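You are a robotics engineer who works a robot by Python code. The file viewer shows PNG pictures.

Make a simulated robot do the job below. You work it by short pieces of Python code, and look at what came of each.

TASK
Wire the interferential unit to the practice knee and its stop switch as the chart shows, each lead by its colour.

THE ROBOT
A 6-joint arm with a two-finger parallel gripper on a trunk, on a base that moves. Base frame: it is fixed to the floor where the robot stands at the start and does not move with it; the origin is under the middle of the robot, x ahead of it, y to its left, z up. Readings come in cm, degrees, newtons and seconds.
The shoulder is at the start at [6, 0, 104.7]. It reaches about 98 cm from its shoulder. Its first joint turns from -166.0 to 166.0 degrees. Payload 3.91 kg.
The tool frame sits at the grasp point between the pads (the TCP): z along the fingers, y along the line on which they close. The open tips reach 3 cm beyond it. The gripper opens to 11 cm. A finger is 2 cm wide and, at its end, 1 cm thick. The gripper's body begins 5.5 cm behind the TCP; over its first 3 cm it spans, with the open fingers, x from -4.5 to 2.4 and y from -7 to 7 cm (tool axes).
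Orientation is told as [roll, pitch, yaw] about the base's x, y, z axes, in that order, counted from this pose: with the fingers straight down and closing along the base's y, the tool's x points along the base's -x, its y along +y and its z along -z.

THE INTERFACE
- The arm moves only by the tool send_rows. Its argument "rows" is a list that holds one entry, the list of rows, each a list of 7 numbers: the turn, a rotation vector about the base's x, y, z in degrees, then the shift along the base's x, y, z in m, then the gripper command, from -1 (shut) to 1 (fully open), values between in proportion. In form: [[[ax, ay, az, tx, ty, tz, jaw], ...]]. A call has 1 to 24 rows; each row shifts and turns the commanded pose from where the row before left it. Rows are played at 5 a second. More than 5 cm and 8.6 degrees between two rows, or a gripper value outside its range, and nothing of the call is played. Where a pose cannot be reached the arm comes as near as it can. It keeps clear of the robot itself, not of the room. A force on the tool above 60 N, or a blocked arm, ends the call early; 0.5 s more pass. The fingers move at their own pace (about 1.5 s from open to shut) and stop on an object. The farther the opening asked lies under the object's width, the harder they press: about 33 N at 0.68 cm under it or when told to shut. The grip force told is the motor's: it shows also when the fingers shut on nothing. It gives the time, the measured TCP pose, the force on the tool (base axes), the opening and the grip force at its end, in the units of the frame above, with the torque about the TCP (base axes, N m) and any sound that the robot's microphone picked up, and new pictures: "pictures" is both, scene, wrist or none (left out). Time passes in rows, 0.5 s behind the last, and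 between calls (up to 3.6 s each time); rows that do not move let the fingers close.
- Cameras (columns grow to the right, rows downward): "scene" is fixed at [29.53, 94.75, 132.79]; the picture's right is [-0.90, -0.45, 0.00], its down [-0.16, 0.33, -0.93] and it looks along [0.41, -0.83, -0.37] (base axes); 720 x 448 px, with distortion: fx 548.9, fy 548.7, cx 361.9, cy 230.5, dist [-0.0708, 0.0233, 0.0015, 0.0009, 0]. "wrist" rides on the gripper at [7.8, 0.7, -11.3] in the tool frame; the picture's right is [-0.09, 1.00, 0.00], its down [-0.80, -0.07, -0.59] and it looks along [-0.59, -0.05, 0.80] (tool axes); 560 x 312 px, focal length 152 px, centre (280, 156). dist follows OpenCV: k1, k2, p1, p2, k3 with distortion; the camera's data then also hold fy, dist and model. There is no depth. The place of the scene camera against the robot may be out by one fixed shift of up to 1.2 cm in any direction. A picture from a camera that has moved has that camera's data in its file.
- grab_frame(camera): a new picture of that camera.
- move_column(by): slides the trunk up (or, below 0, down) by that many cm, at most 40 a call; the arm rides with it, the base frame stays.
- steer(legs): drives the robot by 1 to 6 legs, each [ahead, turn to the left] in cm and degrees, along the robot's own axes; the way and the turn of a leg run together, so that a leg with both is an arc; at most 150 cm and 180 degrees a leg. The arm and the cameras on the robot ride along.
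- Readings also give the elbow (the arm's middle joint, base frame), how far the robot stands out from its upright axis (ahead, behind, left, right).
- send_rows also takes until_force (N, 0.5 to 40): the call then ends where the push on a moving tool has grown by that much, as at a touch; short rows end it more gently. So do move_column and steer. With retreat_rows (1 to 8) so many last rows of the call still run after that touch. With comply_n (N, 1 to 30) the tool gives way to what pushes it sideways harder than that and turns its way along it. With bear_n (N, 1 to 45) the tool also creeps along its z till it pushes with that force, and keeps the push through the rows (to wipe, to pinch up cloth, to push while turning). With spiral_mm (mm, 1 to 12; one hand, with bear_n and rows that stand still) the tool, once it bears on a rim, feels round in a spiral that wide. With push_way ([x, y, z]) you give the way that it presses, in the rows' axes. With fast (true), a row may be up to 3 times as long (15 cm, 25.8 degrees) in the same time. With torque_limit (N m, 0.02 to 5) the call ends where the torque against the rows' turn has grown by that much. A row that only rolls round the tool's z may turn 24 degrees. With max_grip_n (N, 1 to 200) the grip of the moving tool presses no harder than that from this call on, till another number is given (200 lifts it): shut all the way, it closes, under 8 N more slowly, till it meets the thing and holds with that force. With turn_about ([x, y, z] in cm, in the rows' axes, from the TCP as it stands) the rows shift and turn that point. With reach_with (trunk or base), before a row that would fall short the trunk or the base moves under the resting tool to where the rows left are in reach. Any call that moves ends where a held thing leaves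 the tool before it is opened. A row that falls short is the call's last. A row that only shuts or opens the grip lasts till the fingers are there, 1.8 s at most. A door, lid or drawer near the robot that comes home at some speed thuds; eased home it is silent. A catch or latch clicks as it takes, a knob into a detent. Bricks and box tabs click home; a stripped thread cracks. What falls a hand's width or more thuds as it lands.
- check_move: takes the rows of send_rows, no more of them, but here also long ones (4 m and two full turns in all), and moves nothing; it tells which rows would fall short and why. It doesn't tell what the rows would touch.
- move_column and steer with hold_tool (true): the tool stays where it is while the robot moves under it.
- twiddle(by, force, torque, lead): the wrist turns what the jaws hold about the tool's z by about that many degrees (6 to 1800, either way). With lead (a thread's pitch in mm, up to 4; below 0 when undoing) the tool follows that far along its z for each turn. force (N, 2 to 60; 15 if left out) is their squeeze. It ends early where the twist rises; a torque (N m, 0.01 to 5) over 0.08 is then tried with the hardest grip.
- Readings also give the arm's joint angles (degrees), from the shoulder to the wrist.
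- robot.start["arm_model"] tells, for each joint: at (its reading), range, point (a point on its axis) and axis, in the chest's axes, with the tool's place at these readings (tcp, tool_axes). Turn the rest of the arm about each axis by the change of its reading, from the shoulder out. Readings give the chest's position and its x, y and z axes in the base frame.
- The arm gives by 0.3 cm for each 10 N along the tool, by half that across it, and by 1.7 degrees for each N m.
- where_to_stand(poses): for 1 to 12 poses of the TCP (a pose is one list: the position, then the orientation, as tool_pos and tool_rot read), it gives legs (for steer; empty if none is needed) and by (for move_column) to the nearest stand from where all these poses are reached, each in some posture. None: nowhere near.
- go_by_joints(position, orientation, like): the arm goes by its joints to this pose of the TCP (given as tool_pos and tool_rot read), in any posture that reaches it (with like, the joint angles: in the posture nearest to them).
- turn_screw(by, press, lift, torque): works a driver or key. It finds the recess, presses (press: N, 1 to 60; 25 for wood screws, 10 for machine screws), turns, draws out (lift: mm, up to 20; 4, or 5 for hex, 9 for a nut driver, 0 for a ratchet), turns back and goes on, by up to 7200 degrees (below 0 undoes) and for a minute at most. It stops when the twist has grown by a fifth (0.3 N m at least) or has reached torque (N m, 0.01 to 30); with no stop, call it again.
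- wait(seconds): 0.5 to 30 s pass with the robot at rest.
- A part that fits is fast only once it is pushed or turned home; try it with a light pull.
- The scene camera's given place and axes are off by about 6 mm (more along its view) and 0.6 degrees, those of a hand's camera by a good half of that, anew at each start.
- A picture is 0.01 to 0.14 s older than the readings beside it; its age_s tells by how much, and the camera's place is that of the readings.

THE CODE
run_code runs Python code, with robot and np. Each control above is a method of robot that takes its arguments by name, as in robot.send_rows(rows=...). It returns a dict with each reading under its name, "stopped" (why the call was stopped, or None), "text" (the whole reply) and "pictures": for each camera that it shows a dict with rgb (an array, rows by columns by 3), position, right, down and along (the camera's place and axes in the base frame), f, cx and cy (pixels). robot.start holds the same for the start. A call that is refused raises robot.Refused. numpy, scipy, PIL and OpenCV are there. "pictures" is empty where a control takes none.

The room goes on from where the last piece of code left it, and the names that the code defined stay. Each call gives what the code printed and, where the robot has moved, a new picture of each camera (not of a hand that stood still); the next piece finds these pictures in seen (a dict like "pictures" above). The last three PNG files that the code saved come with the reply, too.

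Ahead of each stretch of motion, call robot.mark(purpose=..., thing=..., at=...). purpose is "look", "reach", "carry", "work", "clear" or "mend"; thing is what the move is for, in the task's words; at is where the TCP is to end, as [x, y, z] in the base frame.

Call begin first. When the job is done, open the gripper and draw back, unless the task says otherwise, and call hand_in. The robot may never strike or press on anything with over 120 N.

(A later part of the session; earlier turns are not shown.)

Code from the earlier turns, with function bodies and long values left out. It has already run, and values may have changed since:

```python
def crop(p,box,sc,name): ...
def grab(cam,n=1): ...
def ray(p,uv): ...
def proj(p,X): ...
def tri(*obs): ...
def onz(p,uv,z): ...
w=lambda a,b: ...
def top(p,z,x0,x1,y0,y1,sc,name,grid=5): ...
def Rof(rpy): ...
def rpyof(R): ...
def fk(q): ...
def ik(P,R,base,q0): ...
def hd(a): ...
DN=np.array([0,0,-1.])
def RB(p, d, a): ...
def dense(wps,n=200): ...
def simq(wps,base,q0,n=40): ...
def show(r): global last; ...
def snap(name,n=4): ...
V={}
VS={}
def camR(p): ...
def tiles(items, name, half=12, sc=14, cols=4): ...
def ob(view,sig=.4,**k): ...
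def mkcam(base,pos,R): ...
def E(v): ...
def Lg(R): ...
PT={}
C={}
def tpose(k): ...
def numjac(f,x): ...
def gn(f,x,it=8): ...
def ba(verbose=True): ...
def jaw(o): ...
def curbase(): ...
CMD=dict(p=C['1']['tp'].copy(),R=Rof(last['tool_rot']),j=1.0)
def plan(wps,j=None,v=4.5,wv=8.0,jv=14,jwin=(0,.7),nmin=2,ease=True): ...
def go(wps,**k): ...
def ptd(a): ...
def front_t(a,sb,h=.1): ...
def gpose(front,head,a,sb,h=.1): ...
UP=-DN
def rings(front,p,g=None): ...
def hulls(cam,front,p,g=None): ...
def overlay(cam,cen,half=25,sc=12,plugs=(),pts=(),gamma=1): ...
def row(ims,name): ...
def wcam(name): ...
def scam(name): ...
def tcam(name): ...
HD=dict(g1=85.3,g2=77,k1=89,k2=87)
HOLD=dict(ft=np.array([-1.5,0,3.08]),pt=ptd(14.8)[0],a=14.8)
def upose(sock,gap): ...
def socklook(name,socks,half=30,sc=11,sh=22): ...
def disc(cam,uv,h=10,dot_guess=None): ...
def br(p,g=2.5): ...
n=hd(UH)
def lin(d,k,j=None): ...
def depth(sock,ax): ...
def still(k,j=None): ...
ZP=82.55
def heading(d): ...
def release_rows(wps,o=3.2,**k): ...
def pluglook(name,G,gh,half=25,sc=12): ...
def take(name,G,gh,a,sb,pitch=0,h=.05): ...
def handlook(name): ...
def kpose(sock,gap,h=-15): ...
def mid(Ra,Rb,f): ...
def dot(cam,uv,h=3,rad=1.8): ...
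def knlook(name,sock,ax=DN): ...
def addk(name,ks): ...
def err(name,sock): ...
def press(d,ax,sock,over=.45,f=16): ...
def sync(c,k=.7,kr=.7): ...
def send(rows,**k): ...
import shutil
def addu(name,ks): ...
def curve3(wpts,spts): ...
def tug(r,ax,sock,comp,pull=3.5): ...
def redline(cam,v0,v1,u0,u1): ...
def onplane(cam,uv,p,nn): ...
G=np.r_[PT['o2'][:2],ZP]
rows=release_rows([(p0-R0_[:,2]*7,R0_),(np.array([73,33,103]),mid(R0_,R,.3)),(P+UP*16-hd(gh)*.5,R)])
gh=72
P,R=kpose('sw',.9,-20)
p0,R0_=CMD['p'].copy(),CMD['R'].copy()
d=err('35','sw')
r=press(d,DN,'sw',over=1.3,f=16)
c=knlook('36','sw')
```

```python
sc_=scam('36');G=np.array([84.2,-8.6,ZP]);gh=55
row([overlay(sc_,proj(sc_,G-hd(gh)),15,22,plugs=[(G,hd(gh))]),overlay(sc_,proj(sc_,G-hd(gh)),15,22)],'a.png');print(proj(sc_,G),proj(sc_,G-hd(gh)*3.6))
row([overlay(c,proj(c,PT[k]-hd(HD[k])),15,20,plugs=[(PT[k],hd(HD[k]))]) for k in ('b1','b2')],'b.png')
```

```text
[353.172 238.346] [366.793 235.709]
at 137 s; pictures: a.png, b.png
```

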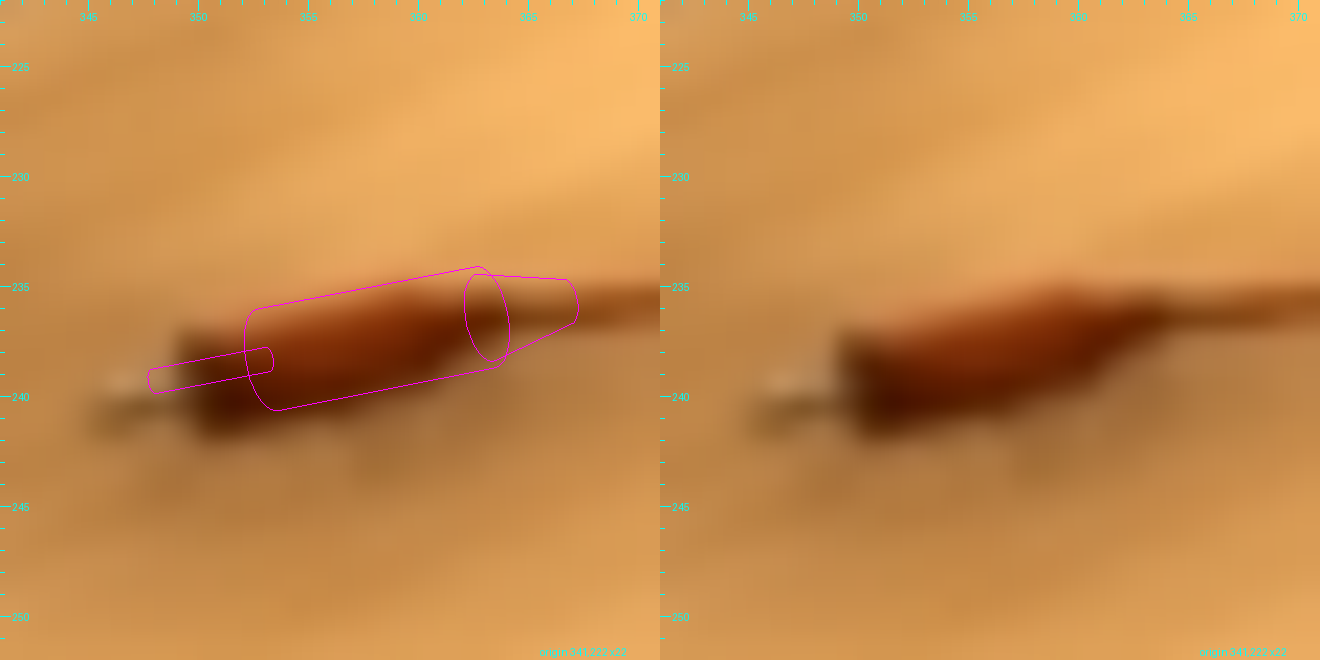

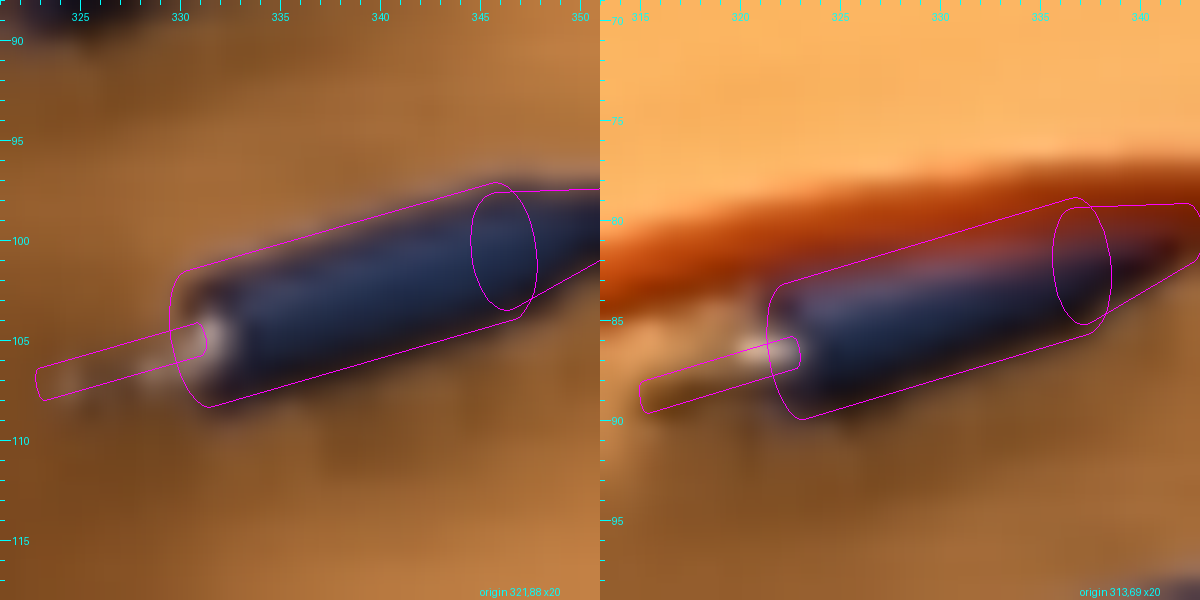

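```python
G=onz(sc_,(350.3,239.4),ZP);gh=58;print(G)
P,R=gpose(G,gh,15,2.55);print(P)
p0,R0_=CMD['p'].copy(),CMD['R'].copy()
wp=[(p0-R0_[:,2]*5,R0_),(np.array([81.5,-3,95.5]),mid(R0_,R,.5)),(P+UP*4,R)]
Q,e=simq([(p0,R0_)]+wp,curbase(),last['joint angles'],12);print(Q.round(0))
rows=release_rows(wp)
robot.mark(purpose='reach',thing='orange lead plug for unit STOP',at=P.tolist())
r=send(rows)
c=pluglook('37',G,gh)
```

```text
[84.484 -7.724 82.55 ]
[83.234 -9.726 85.257]
[[ -23.   26.    0.  113. -110.   27.  -48.]
 [ -26.   20.    0.  118. -105.   29.  -52.]
 [ -26.   18.    0.  119.  -99.   29.  -54.]
 [ -25.   17.    0.  118.  -83.   29.  -60.]
 [ -23.   16.    0.  115.  -61.   30.  -69.]
 [ -20.   17.    0.  111.  -41.   33.  -77.]
 [ -17.   17.    0.  107.  -27.   37.  -82.]
 [ -13.   19.    0.  105.  -16.   40.  -85.]
 [ -10.   21.    0.  102.   -7.   43.  -85.]
 [  -7.   23.    0.  100.    2.   46.  -85.]
 [  -3.   26.    0.   98.   10.   48.  -83.]
 [   1.   30.    0.   95.   18.   51.  -81.]]
plan rows 18 ikerr 0.00 joint margin 28 min|q5| 27
{'stopped': None, 'clock': 142.0, 'tool_pos': [83.36, -9.74, 89.21], 'tool_rot': [0.1, -14.9, 58.1], 'contact_force': [0.2, -0.9, 0.7], 'moment': [-0.02, 0.04, 0.0], 'opening': 3.15, 'grip_force': 0.0, 'joint angles': [0.6, 30.3, 0.0, 95.3, 18.1, 50.9, -81.2]}
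["joints allow a turn about the tool's z of: [250.0, -90.0]"]
  meas-cmd [ 0.126 -0.014 -0.047] [-0.034  0.135  0.126]
pose-cmd [ 0.095 -0.071 -0.151] [-0.066  0.206  0.085] front px [281.549 123.989] [350.317 239.407]
at 142 s; pictures: scene, wrist, a.png
```

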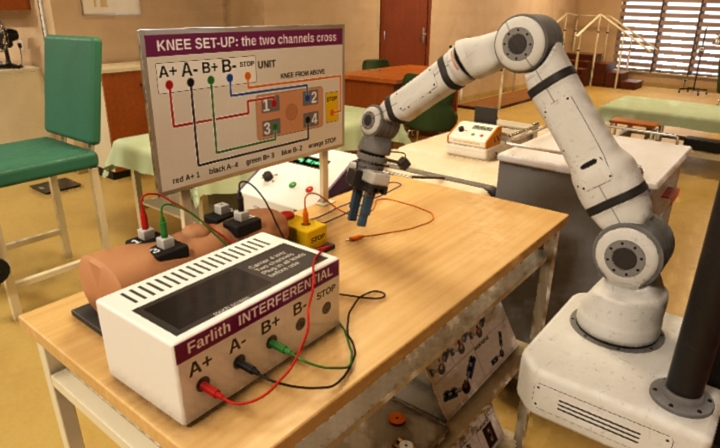

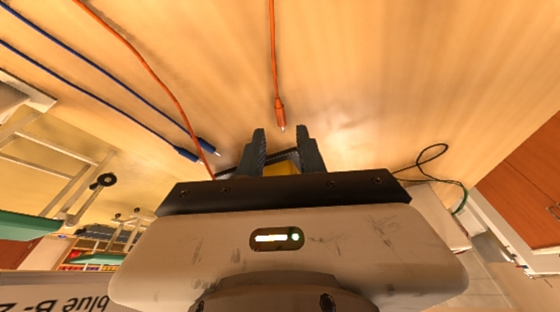

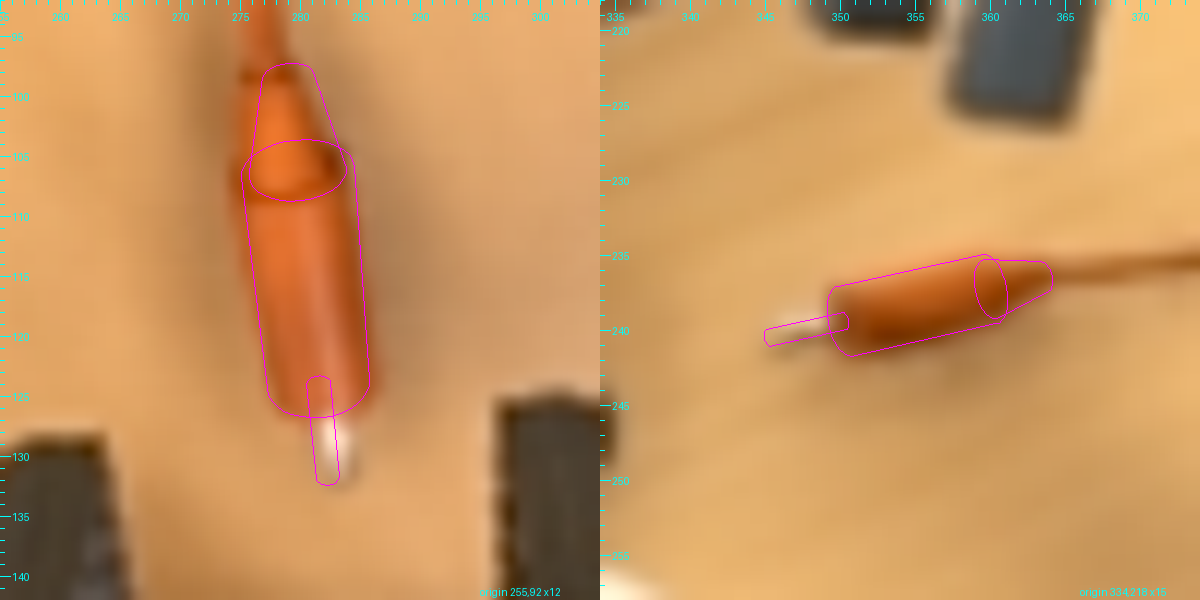

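```python
sync(c,.8,.8);gh=62;G=G+hd(gh+90)*.06
c=take('38',G,gh,15,2.55);shutil.copy('a.png','c.png')
assert 1.0<last['opening']<1.15
P,R=upose('hSt',1.0)
robot.mark(purpose='carry',thing='orange lead plug to unit STOP',at=upose('hSt',-1.35)[0].tolist())
p0,R0_=CMD['p'].copy(),CMD['R'].copy()
go([(p0+[-1.5,1.5,4],R0_),(np.array([69,8,92]),RB(hd(48),DN,12)),(np.array([62.8,23,91.5]),RB(hd(10),DN,13)),(P-n*1+[0,-.6,.3],R),(P,R)])
c=knlook('39','hSt')
V['39']['rgb']=grab('wrist',10)['rgb'];c=wcam('39')
tiles([(br(c,2),proj(c,PT[k]),k,[proj(c,PT[k]),dot(c,proj(c,PT[k]),4,2.0)]) for k in ['hSt','hBm']],'b.png',half=12,sc=16,cols=5)
```

```text
plan rows 5 ikerr 0.00 joint margin 51 min|q5| 48
{'stopped': None, 'clock': 144.1, 'tool_pos': [83.57, -9.9, 85.33], 'tool_rot': [-0.1, -15.1, 62.2], 'contact_force': [0.1, -0.8, -0.5], 'moment': [-0.01, -0.01, 0.0], 'opening': 1.08, 'grip_force': 32.8, 'joint angles': [0.8, 33.7, 0.0, 96.4, 20.0, 47.5, -87.8]}
['mean force: [-0.16, 0.02, 0.06]', "joints allow a turn about the tool's z of: [260.0, -80.0]"]
  meas-cmd [ 0.247 -0.12   0.123] [ 0.043 -0.132  0.174]
{'ft': array([-1.593,  0.   ,  3.177]), 'pt': array([-0.966,  0.   ,  0.259]), 'a': 15}
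plan rows 17 ikerr 0.00 joint margin 22 min|q5| 35
{'stopped': None, 'clock': 148.2, 'tool_pos': [64.87, 29.53, 89.61], 'tool_rot': [-0.1, -15.2, -9.5], 'contact_force': [0.2, -0.6, -0.3], 'moment': [-0.01, 0.0, 0.0], 'opening': 1.07, 'grip_force': 33.2, 'joint angles': [-56.2, 19.4, 0.0, 112.4, -19.1, 40.9, 68.0]}
["joints allow a turn about the tool's z of: [100.0, -240.0]"]
  meas-cmd [ 0.198 -0.081  0.036] [-0.129 -0.181  0.174]
hole-tip [ 0.82  -0.091 -0.014] dir [ 0.986 -0.166  0.003] scene tip px [331.015 310.774] front [337.554 313.439]
at 148 s; pictures: scene, wrist, c.png, a.png, b.png
```

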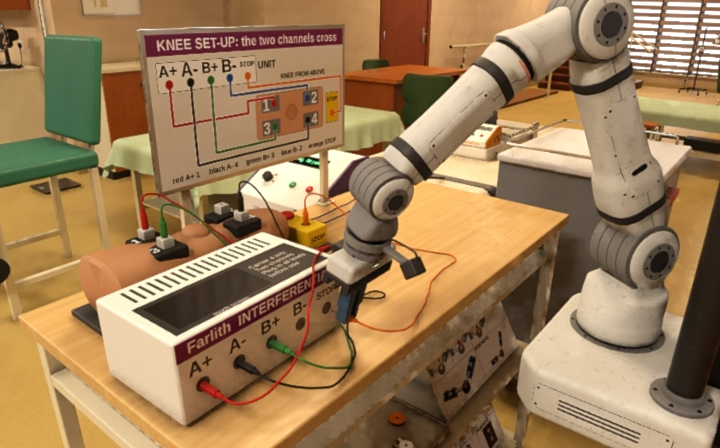

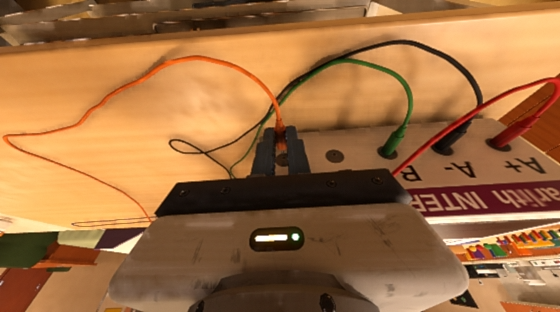

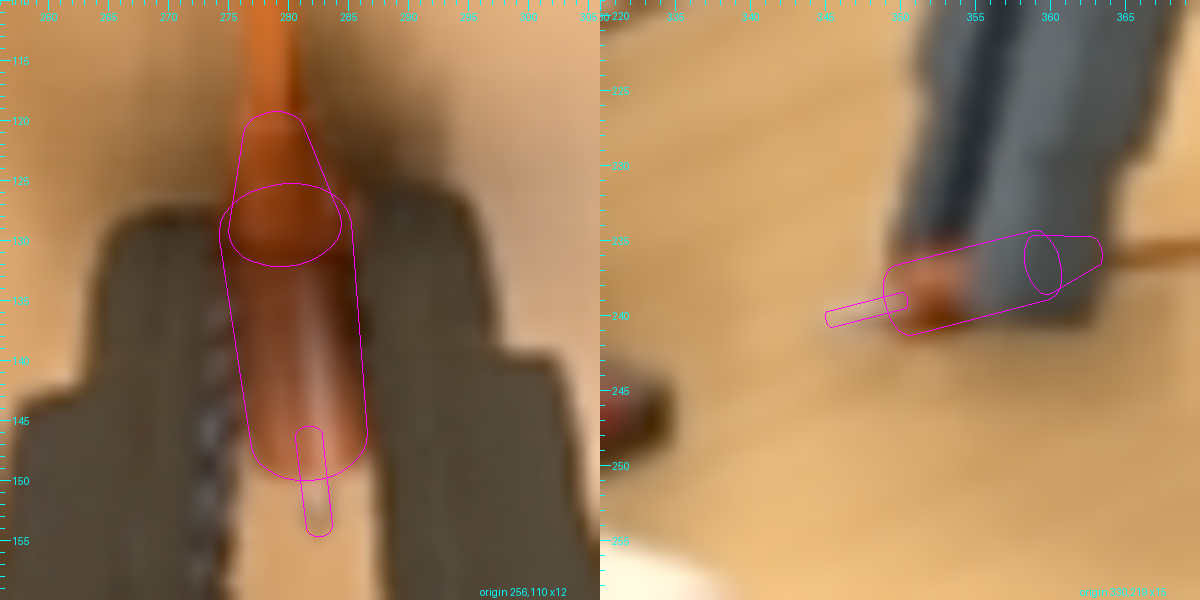

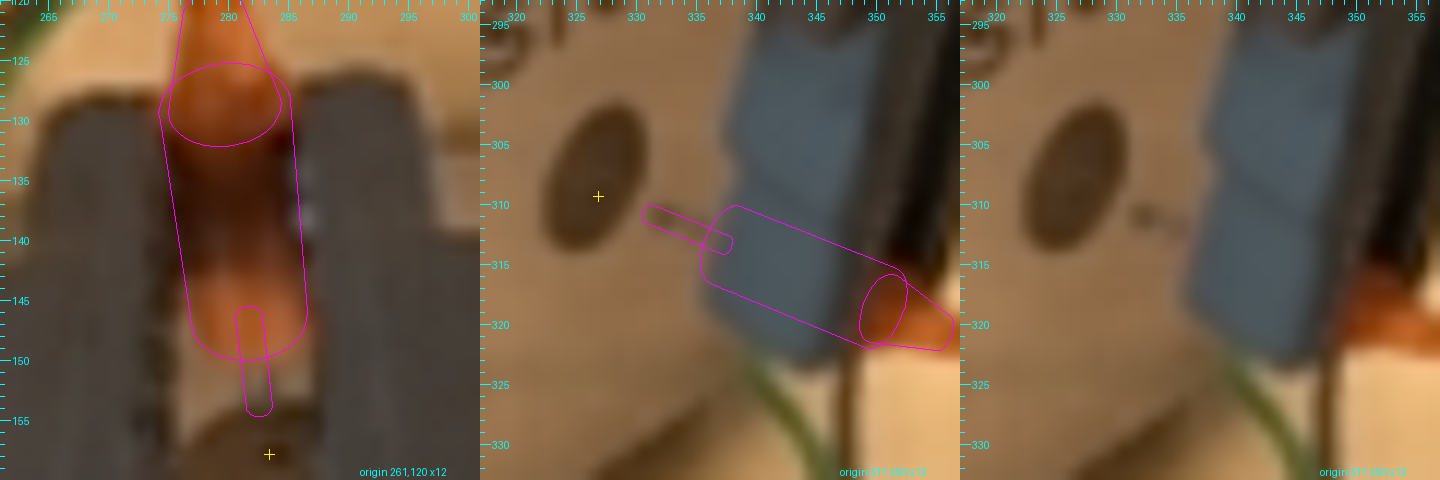

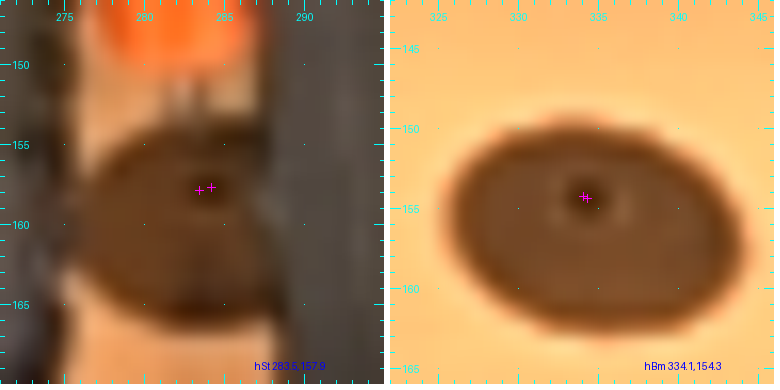

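```python
ob('39',.3,hSt=(283.9,157.8),hBm=dot(c,proj(c,PT['hBm']),4,2.0));addu('39',['Bm'])
ba(['hSt']);d=err('39','hSt');sync(C['39'],1);print(d@n,d-n*(d@n))
robot.mark(purpose='work',thing='orange lead plug into unit STOP',at=upose('hSt',-1.35)[0].tolist())
r=press(d,n,'hSt',over=.85,f=17)
tug(r,n,'hSt',.046)
c=knlook('40','hSt')
top(scam('40'),82.2,45,110,-60,20,16,'b.png')
crop(VS['40'],(280,170,440,260),8,'c.png')
```

```text
chi2 76.9 dof 233 S [ 0.172  0.734 -0.788 -0.015  0.786  0.477] 
M [-0.044 -0.073  0.053 -0.133 -0.12   0.167] sdM [0.051 0.031 0.071 0.066 0.111 0.066] F [-0.053  0.091  0.01 ]
 view 26 [-0.051 -0.122 -0.084 -0.021 -0.016  0.02 ]
 view 31 [-0.01  -0.089  0.054  0.02   0.058 -0.041]
 view 35 [ 0.064  0.002  0.002  0.011 -0.016 -0.053]
 view 39 [-0.052 -0.01  -0.03  -0.015  0.025 -0.027]
  hSt [69.305 28.844 86.929] [0.06 0.06 0.08]
hole-tip [ 0.821 -0.054 -0.005] pose-cmd [ 0.146 -0.09   0.006]
0.8182806384225474 [ 0.014  0.084 -0.005]
{'stopped': "stopped in row 15: the force on the tool changed by as much as was asked; the commanded pose now lies on the row's line, as far along as the tool got", 'clock': 152.0, 'tool_pos': [67.07, 29.29, 89.79], 'tool_rot': [-0.4, -14.8, -9.7], 'contact_force': [-5.1, -1.6, 1.9], 'moment': [-0.06, 0.06, -0.06], 'opening': 1.07, 'grip_force': 32.8, 'joint angles': [-54.0, 21.3, 0.0, 109.3, -17.9, 42.0, 64.9]}
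["joints allow a turn about the tool's z of: [100.0, -230.0]", 'heard: snap', "stopped in row 15: the force on the tool changed by as much as was asked; the commanded pose now lies on the row's line, as far along as the tool got"]
  meas-cmd [0. 0. 0.] [-0.247  0.371 -0.206]
  pin depth 1.42 side [0.007 0.038 0.191]
{'stopped': None, 'clock': 152.8, 'tool_pos': [67.04, 29.31, 89.76], 'tool_rot': [-0.4, -15.3, -9.7], 'contact_force': [5.6, -6.4, 2.4], 'moment': [-0.15, -0.21, -0.15], 'opening': 1.07, 'grip_force': 32.5, 'joint angles': [-54.4, 21.2, 0.0, 109.6, -18.9, 41.8, 66.1]}
['mean force: [5.38, -6.26, 2.28]', "joints allow a turn about the tool's z of: [100.0, -230.0]"]
  meas-cmd [ 0.344 -0.044 -0.03 ] [-0.33  -0.122 -0.208]
  pin depth 1.41 side [0.009 0.052 0.194]
hole-tip [-1.315  0.216 -0.101] dir [ 0.985 -0.172  0.005] scene tip px [320.565 306.333] front [326.902 308.965]
at 153 s; pictures: scene, wrist, a.png, b.png, c.png
```

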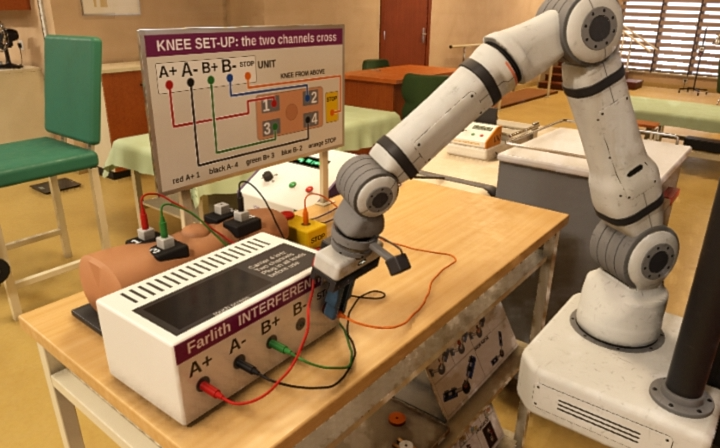

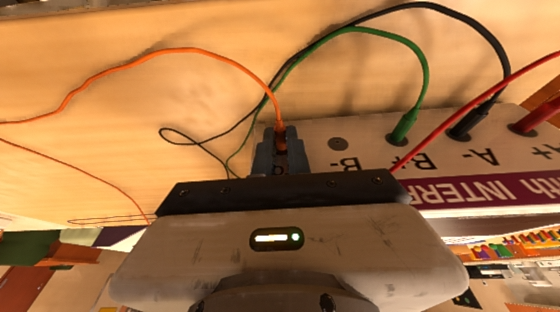

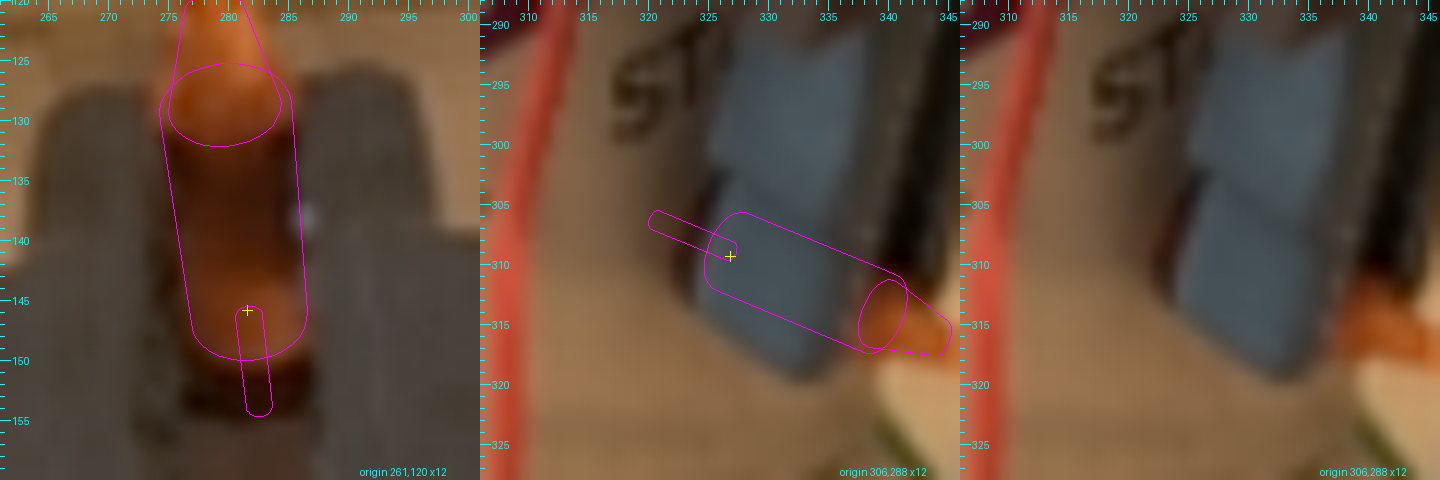

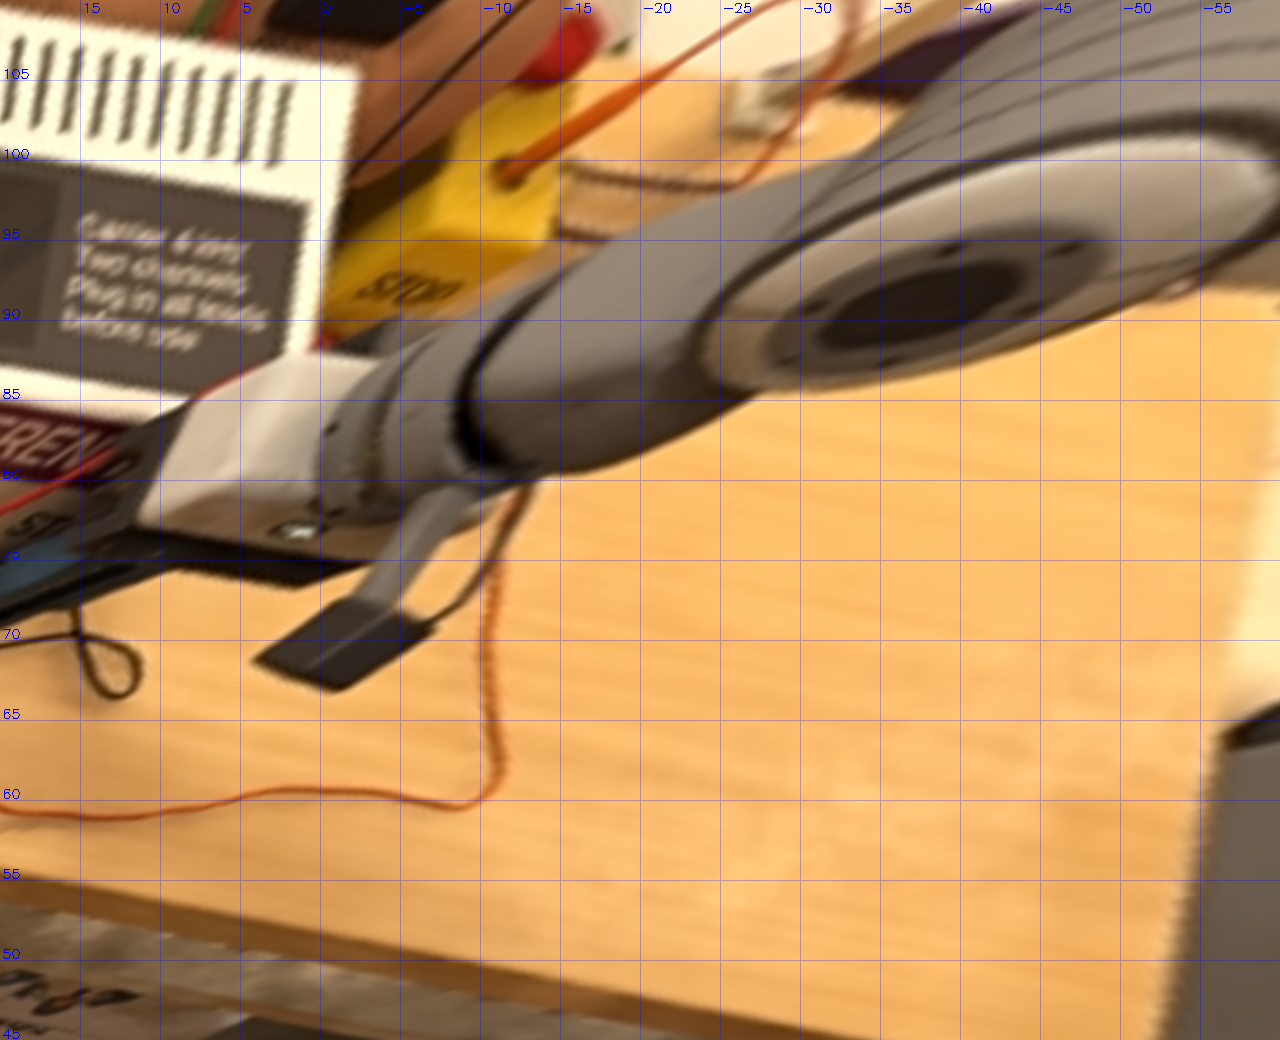

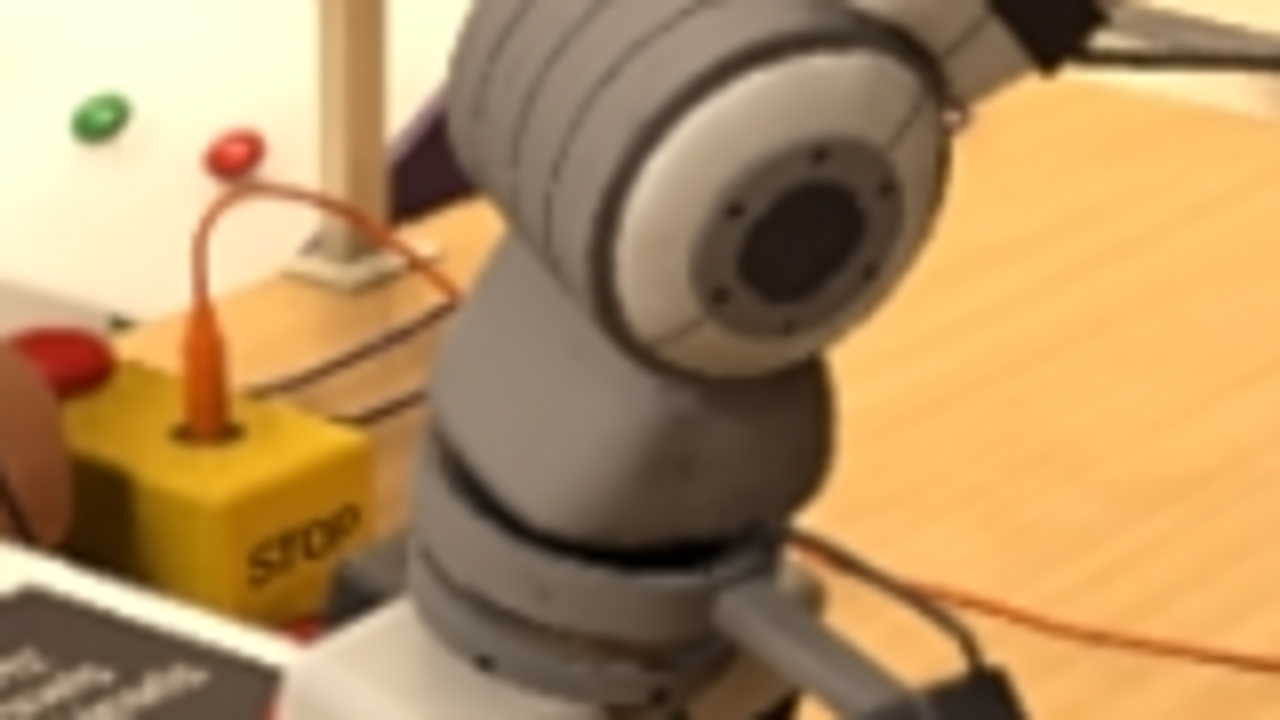

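```python
CH0=np.array([111.83,21.8,0]);CN=hd(-11.63)
HP=[((x,y*5.6,z),0) for x in(-2.5,2.5) for y in(-1,1) for z in(-5.5,-11.4)]+[((0,0,-20.5),4.7),((0,0,-13.5),3.7),((9.2,.8,-13.2),2.0),((-4.5,2.2,-10.5),0),((-4.5,-2.2,-10.5),0)]
def chartclr(wps):
    P,Rs,_,_=dense([(CMD['p'],CMD['R'])]+list(wps),80);m=(99,)
    for p,R in zip(P,Rs.as_matrix()):
        for t,rad in HP:
            X=p+R@np.array(t);d=np.hypot(max((CH0-X)@CN,0),max(97.1-X[2],0))-rad
            m=min(m,(round(float(d),2),t))
    print('chart clearance',m);return m[0]
G=PT['b1'].copy();gh=83
P,R=gpose(G,gh,50,1.95);print(P)
p0,R0_=CMD['p'].copy(),CMD['R'].copy()
wp=[(p0-R0_[:,2]*5,R0_),(np.array([70,10,98]),RB(hd(30),DN,20)),(np.array([87,-14,96]),RB(hd(78),DN,46)),(P+UP*4-hd(gh)*.5,R)]
assert chartclr(wp)>2
rows=release_rows(wp);print(robot.check_move(rows=[rows[:24]])['text'])
robot.mark(purpose='reach',thing='blue lead plug for knee 2',at=P.tolist())
r=send(rows)
c=pluglook('41',G,gh)
```

```text
[ 95.428 -13.58   84.794]
chart clearance (2.74, (-2.5, -5.6, -11.4))
plan rows 21 ikerr 0.00 joint margin 27 min|q5| 38
every row is in reach
{'stopped': None, 'clock': 159.0, 'tool_pos': [95.61, -14.05, 88.69], 'tool_rot': [0.1, -50.0, 82.9], 'contact_force': [-0.9, -0.5, 0.1], 'moment': [0.01, -0.02, 0.0], 'opening': 3.13, 'grip_force': 0.0, 'joint angles': [10.4, 60.6, 0.0, 49.6, 47.9, 87.9, -114.8]}
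["joints allow a turn about the tool's z of: [280.0, -50.0]"]
  meas-cmd [ 0.242  0.026 -0.104] [ 0.008  0.064 -0.023]
pose-cmd [ 0.199 -0.06  -0.152] [ 0.049  0.043 -0.011] front px [280.538 103.103] [313.449 227.479]
at 159 s; pictures: scene, wrist, a.png
```

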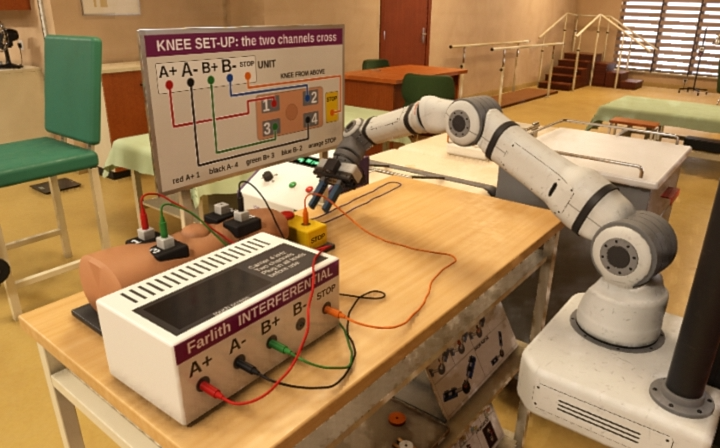

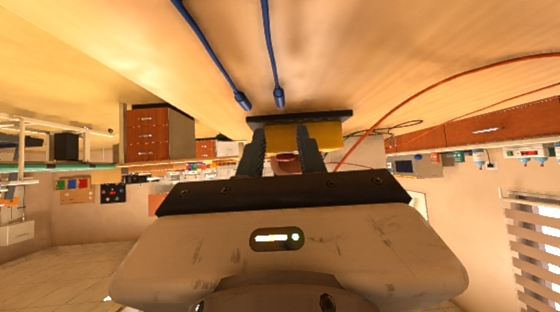

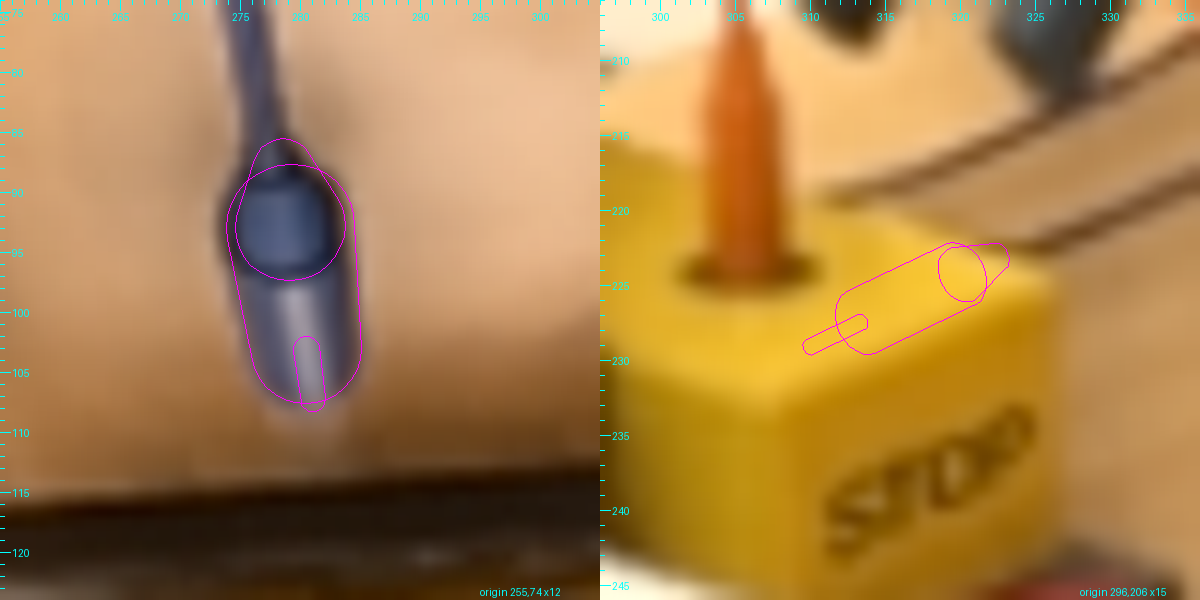

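```python
sync(c,.9,.9);gh=84
c=take('42',G,gh,50,1.95)
P,R=kpose('s2',.9,-14);print(P)
p0,R0_=CMD['p'].copy(),CMD['R'].copy()
wp=[(p0+[-1.5,0,7],R0_),(np.array([87,-7,106]),mid(R0_,R,.5)),(np.array([92,8,111.5]),mid(R0_,R,.95)),(P+[-.3,-.5,6],R),(P,R)]
chartclr(wp);rows=plan(wp)
```

```text
plan rows 5 ikerr 0.00 joint margin 27 min|q5| 86
{'stopped': None, 'clock': 161.1, 'tool_pos': [95.35, -13.44, 84.69], 'tool_rot': [0.1, -50.1, 83.5], 'contact_force': [0.5, 0.0, 1.4], 'moment': [-0.01, -0.03, -0.02], 'opening': 1.02, 'grip_force': 33.2, 'joint angles': [9.9, 62.8, 0.0, 51.6, 48.0, 85.3, -118.0]}
['mean force: [0.1, -0.45, 0.56]', "joints allow a turn about the tool's z of: [290.0, -50.0]"]
  meas-cmd [-0.141  0.147 -0.054] [ 0.106  0.053 -0.423]
{'ft': array([-0.636,  0.   ,  4.172]), 'pt': array([-0.643,  0.   ,  0.766]), 'a': 50}
[ 98.76   16.753 101.605]
chart clearance (2.63, (0, 0, -20.5))
plan rows 22 ikerr 0.00 joint margin 26 min|q5| 44
at 161 s; pictures: scene, wrist, a.png
```

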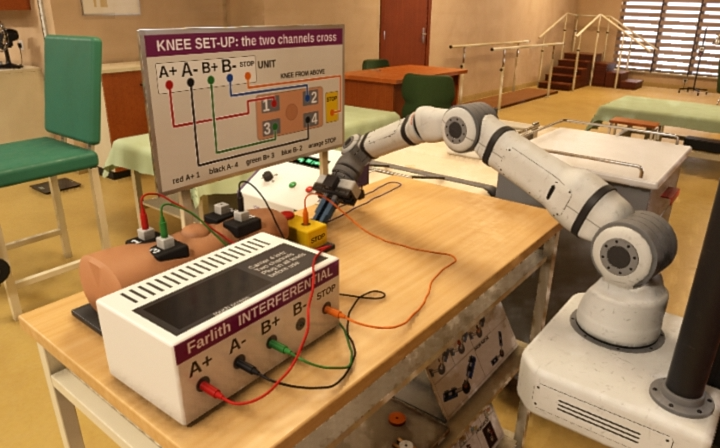

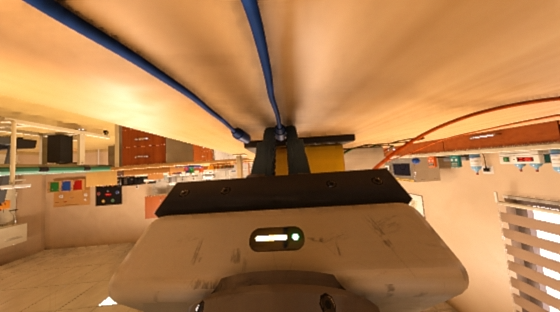

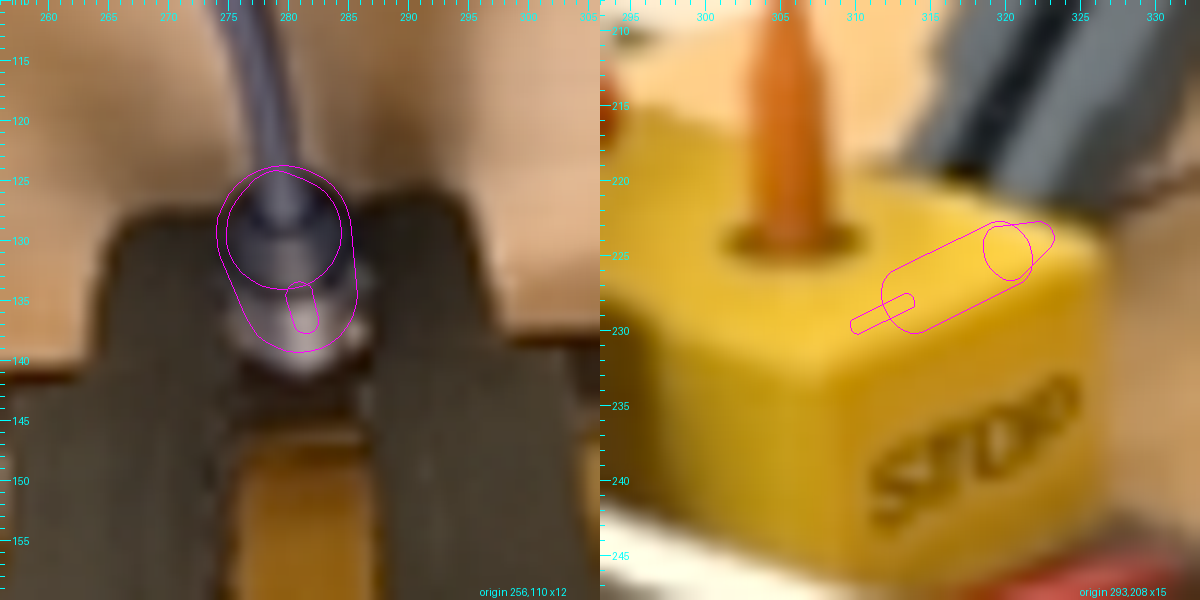

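```python
HOLD['ft']=HOLD['ft']-ptd(50)[1]*.12;sync(c,.5,.5)
P,R=kpose('s2',.9,-14)
wp=[(p0+[-2,-.5,9],R0_),(np.array([88,-9,107]),mid(R0_,R,.5)),(np.array([93,8,111.5]),mid(R0_,R,.95)),(P+[-.3,-.5,6],R),(P,R)]
assert chartclr(wp)>2
robot.mark(purpose='carry',thing='blue lead plug to knee socket 2',at=kpose('s2',-1.35,-14)[0].tolist())
go(wp)
c=knlook('43','s2')
tiles([(c,proj(c,PT[k]),k,[proj(c,PT[k])]) for k in ['s2','s1','sw']],'b.png',half=14,sc=14,cols=5)
```

```text
chart clearance (2.73, (0, 0, -20.5))
plan rows 22 ikerr 0.00 joint margin 24 min|q5| 44
{'stopped': None, 'clock': 166.0, 'tool_pos': [99.04, 16.79, 101.7], 'tool_rot': [0.1, 40.2, 166.2], 'contact_force': [0.2, -0.5, 0.1], 'moment': [-0.03, 0.0, -0.02], 'opening': 1.01, 'grip_force': 33.1, 'joint angles': [-32.1, 37.8, 0.0, 68.5, -32.1, 43.6, -127.8]}
["joints allow a turn about the tool's z of: [300.0, -40.0]"]
  meas-cmd [0.164 0.066 0.095] [-0.122 -0.176  0.136]
hole-tip [-0.081 -0.035 -0.974] dir [ 0.003 -0.002 -1.   ] scene tip px [220.767 199.562] front [220.224 193.109]
at 166 s; pictures: scene, wrist, a.png, b.png
```

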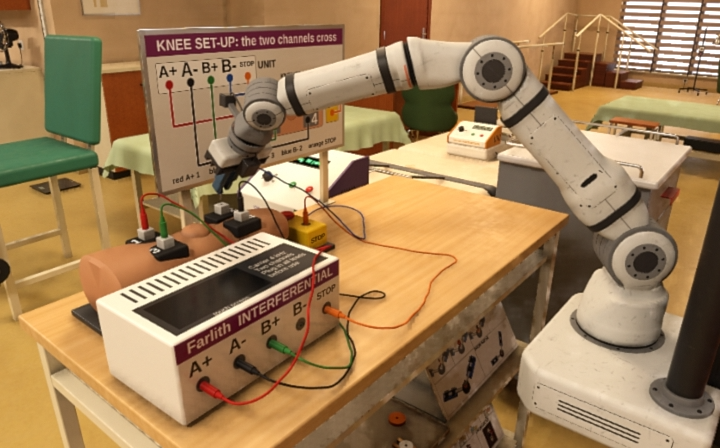

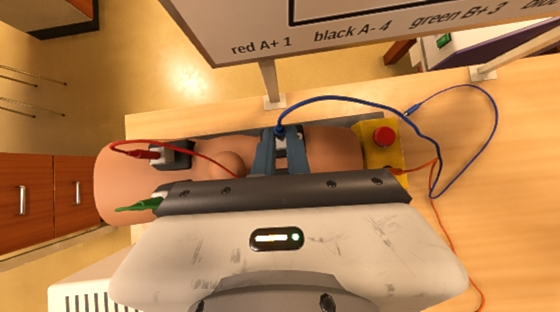

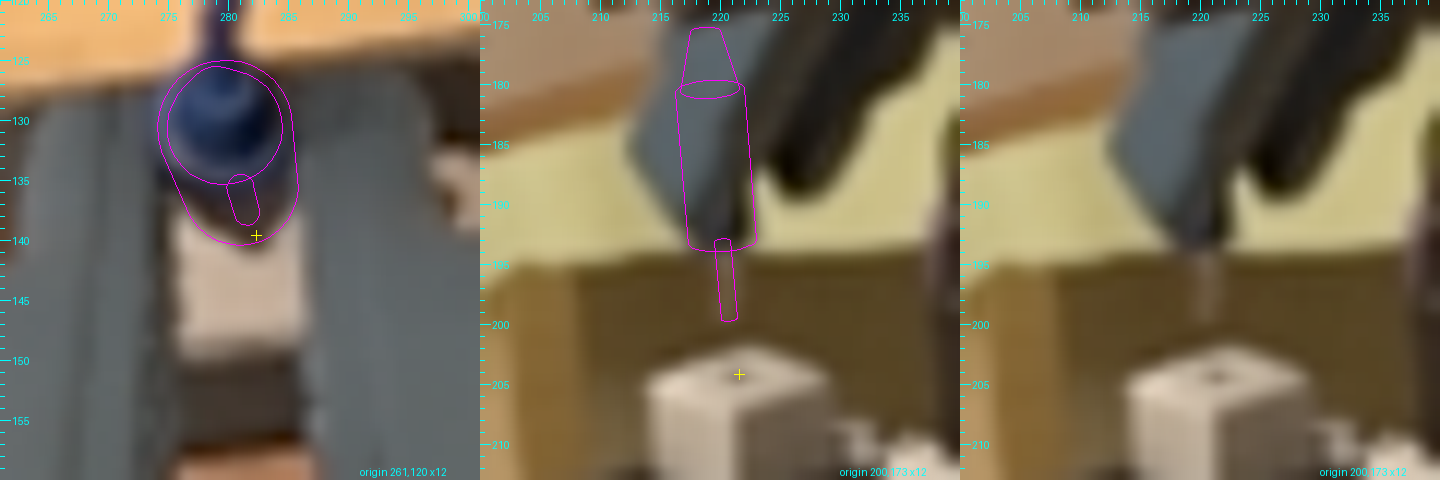

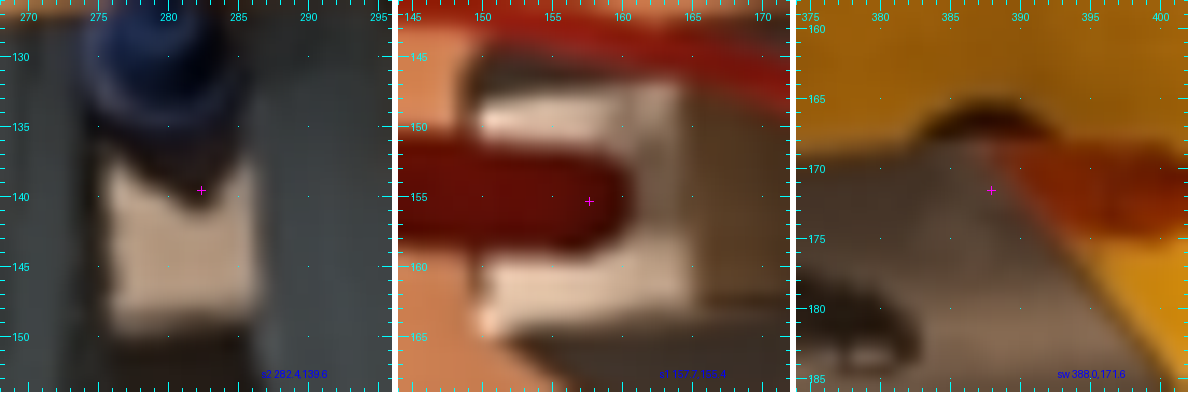

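```python
ob('43',.4,s2=(282.1,139.6));ob('43',.7,s1=(157.2,155.4));ba(['s2'])
d=err('43','s2');sync(C['43'],1)
robot.mark(purpose='work',thing='blue lead plug into knee socket 2',at=kpose('s2',-1.35,-14)[0].tolist())
r=press(d,DN,'s2',over=1.6,f=16)
tug(r,DN,'s2',.058)
c=knlook('44','s2')
top(c,82.5,78,112,-35,5,30,'b.png',grid=2)
row([overlay(c,(425,105),25,16)],'c.png')
```

```text
chi2 80.9 dof 243 S [ 0.163  0.733 -0.784 -0.012  0.784  0.483] 
M [-0.044 -0.073  0.055 -0.133 -0.121  0.163] sdM [0.051 0.031 0.07  0.065 0.111 0.065] F [-0.053  0.09   0.01 ]
 view 31 [-0.01  -0.089  0.054  0.02   0.058 -0.041]
 view 35 [ 0.065  0.006  0.006  0.014 -0.018 -0.05 ]
 view 39 [-0.051 -0.01  -0.03  -0.015  0.025 -0.027]
 view 43 [-0.106 -0.041 -0.038 -0.017 -0.041 -0.036]
  s2 [100.891  16.23   95.751] [0.06 0.04 0.07]
hole-tip [-0.075 -0.009 -0.965] pose-cmd [0.058 0.025 0.058]
{'stopped': "stopped in row 19: the force on the tool changed by as much as was asked; the commanded pose now lies on the row's line, as far along as the tool got", 'clock': 170.2, 'tool_pos': [98.81, 16.88, 99.31], 'tool_rot': [0.0, 40.7, 166.1], 'contact_force': [-1.8, -0.7, 3.5], 'moment': [-0.05, -0.01, -0.03], 'opening': 1.01, 'grip_force': 32.9, 'joint angles': [-32.2, 38.4, 0.0, 71.5, -34.8, 40.4, -124.4]}
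["joints allow a turn about the tool's z of: [290.0, -40.0]", 'heard: snap', "stopped in row 19: the force on the tool changed by as much as was asked; the commanded pose now lies on the row's line, as far along as the tool got"]
  meas-cmd [0. 0. 0.] [-0.071 -0.528  0.031]
  pin depth 1.37 side [-0.009  0.138  0.   ]
{'stopped': None, 'clock': 171.1, 'tool_pos': [98.89, 16.83, 99.22], 'tool_rot': [0.1, 39.9, 166.1], 'contact_force': [-0.1, -1.6, -3.1], 'moment': [-0.09, 0.04, -0.05], 'opening': 1.01, 'grip_force': 33.5, 'joint angles': [-32.1, 38.6, 0.0, 70.6, -33.5, 41.5, -125.7]}
['mean force: [-0.25, -2.18, -2.54]', "joints allow a turn about the tool's z of: [290.0, -40.0]"]
  meas-cmd [ 0.08  -0.05  -0.496] [ 0.047  0.267 -0.034]
  pin depth 1.49 side [0.002 0.096 0.   ]
hole-tip [-0.043 -0.004  1.434] dir [-0.003 -0.001 -1.   ] scene tip px [221.987 210.933] front [221.424 204.574]
at 171 s; pictures: scene, wrist, a.png, b.png, c.png
```

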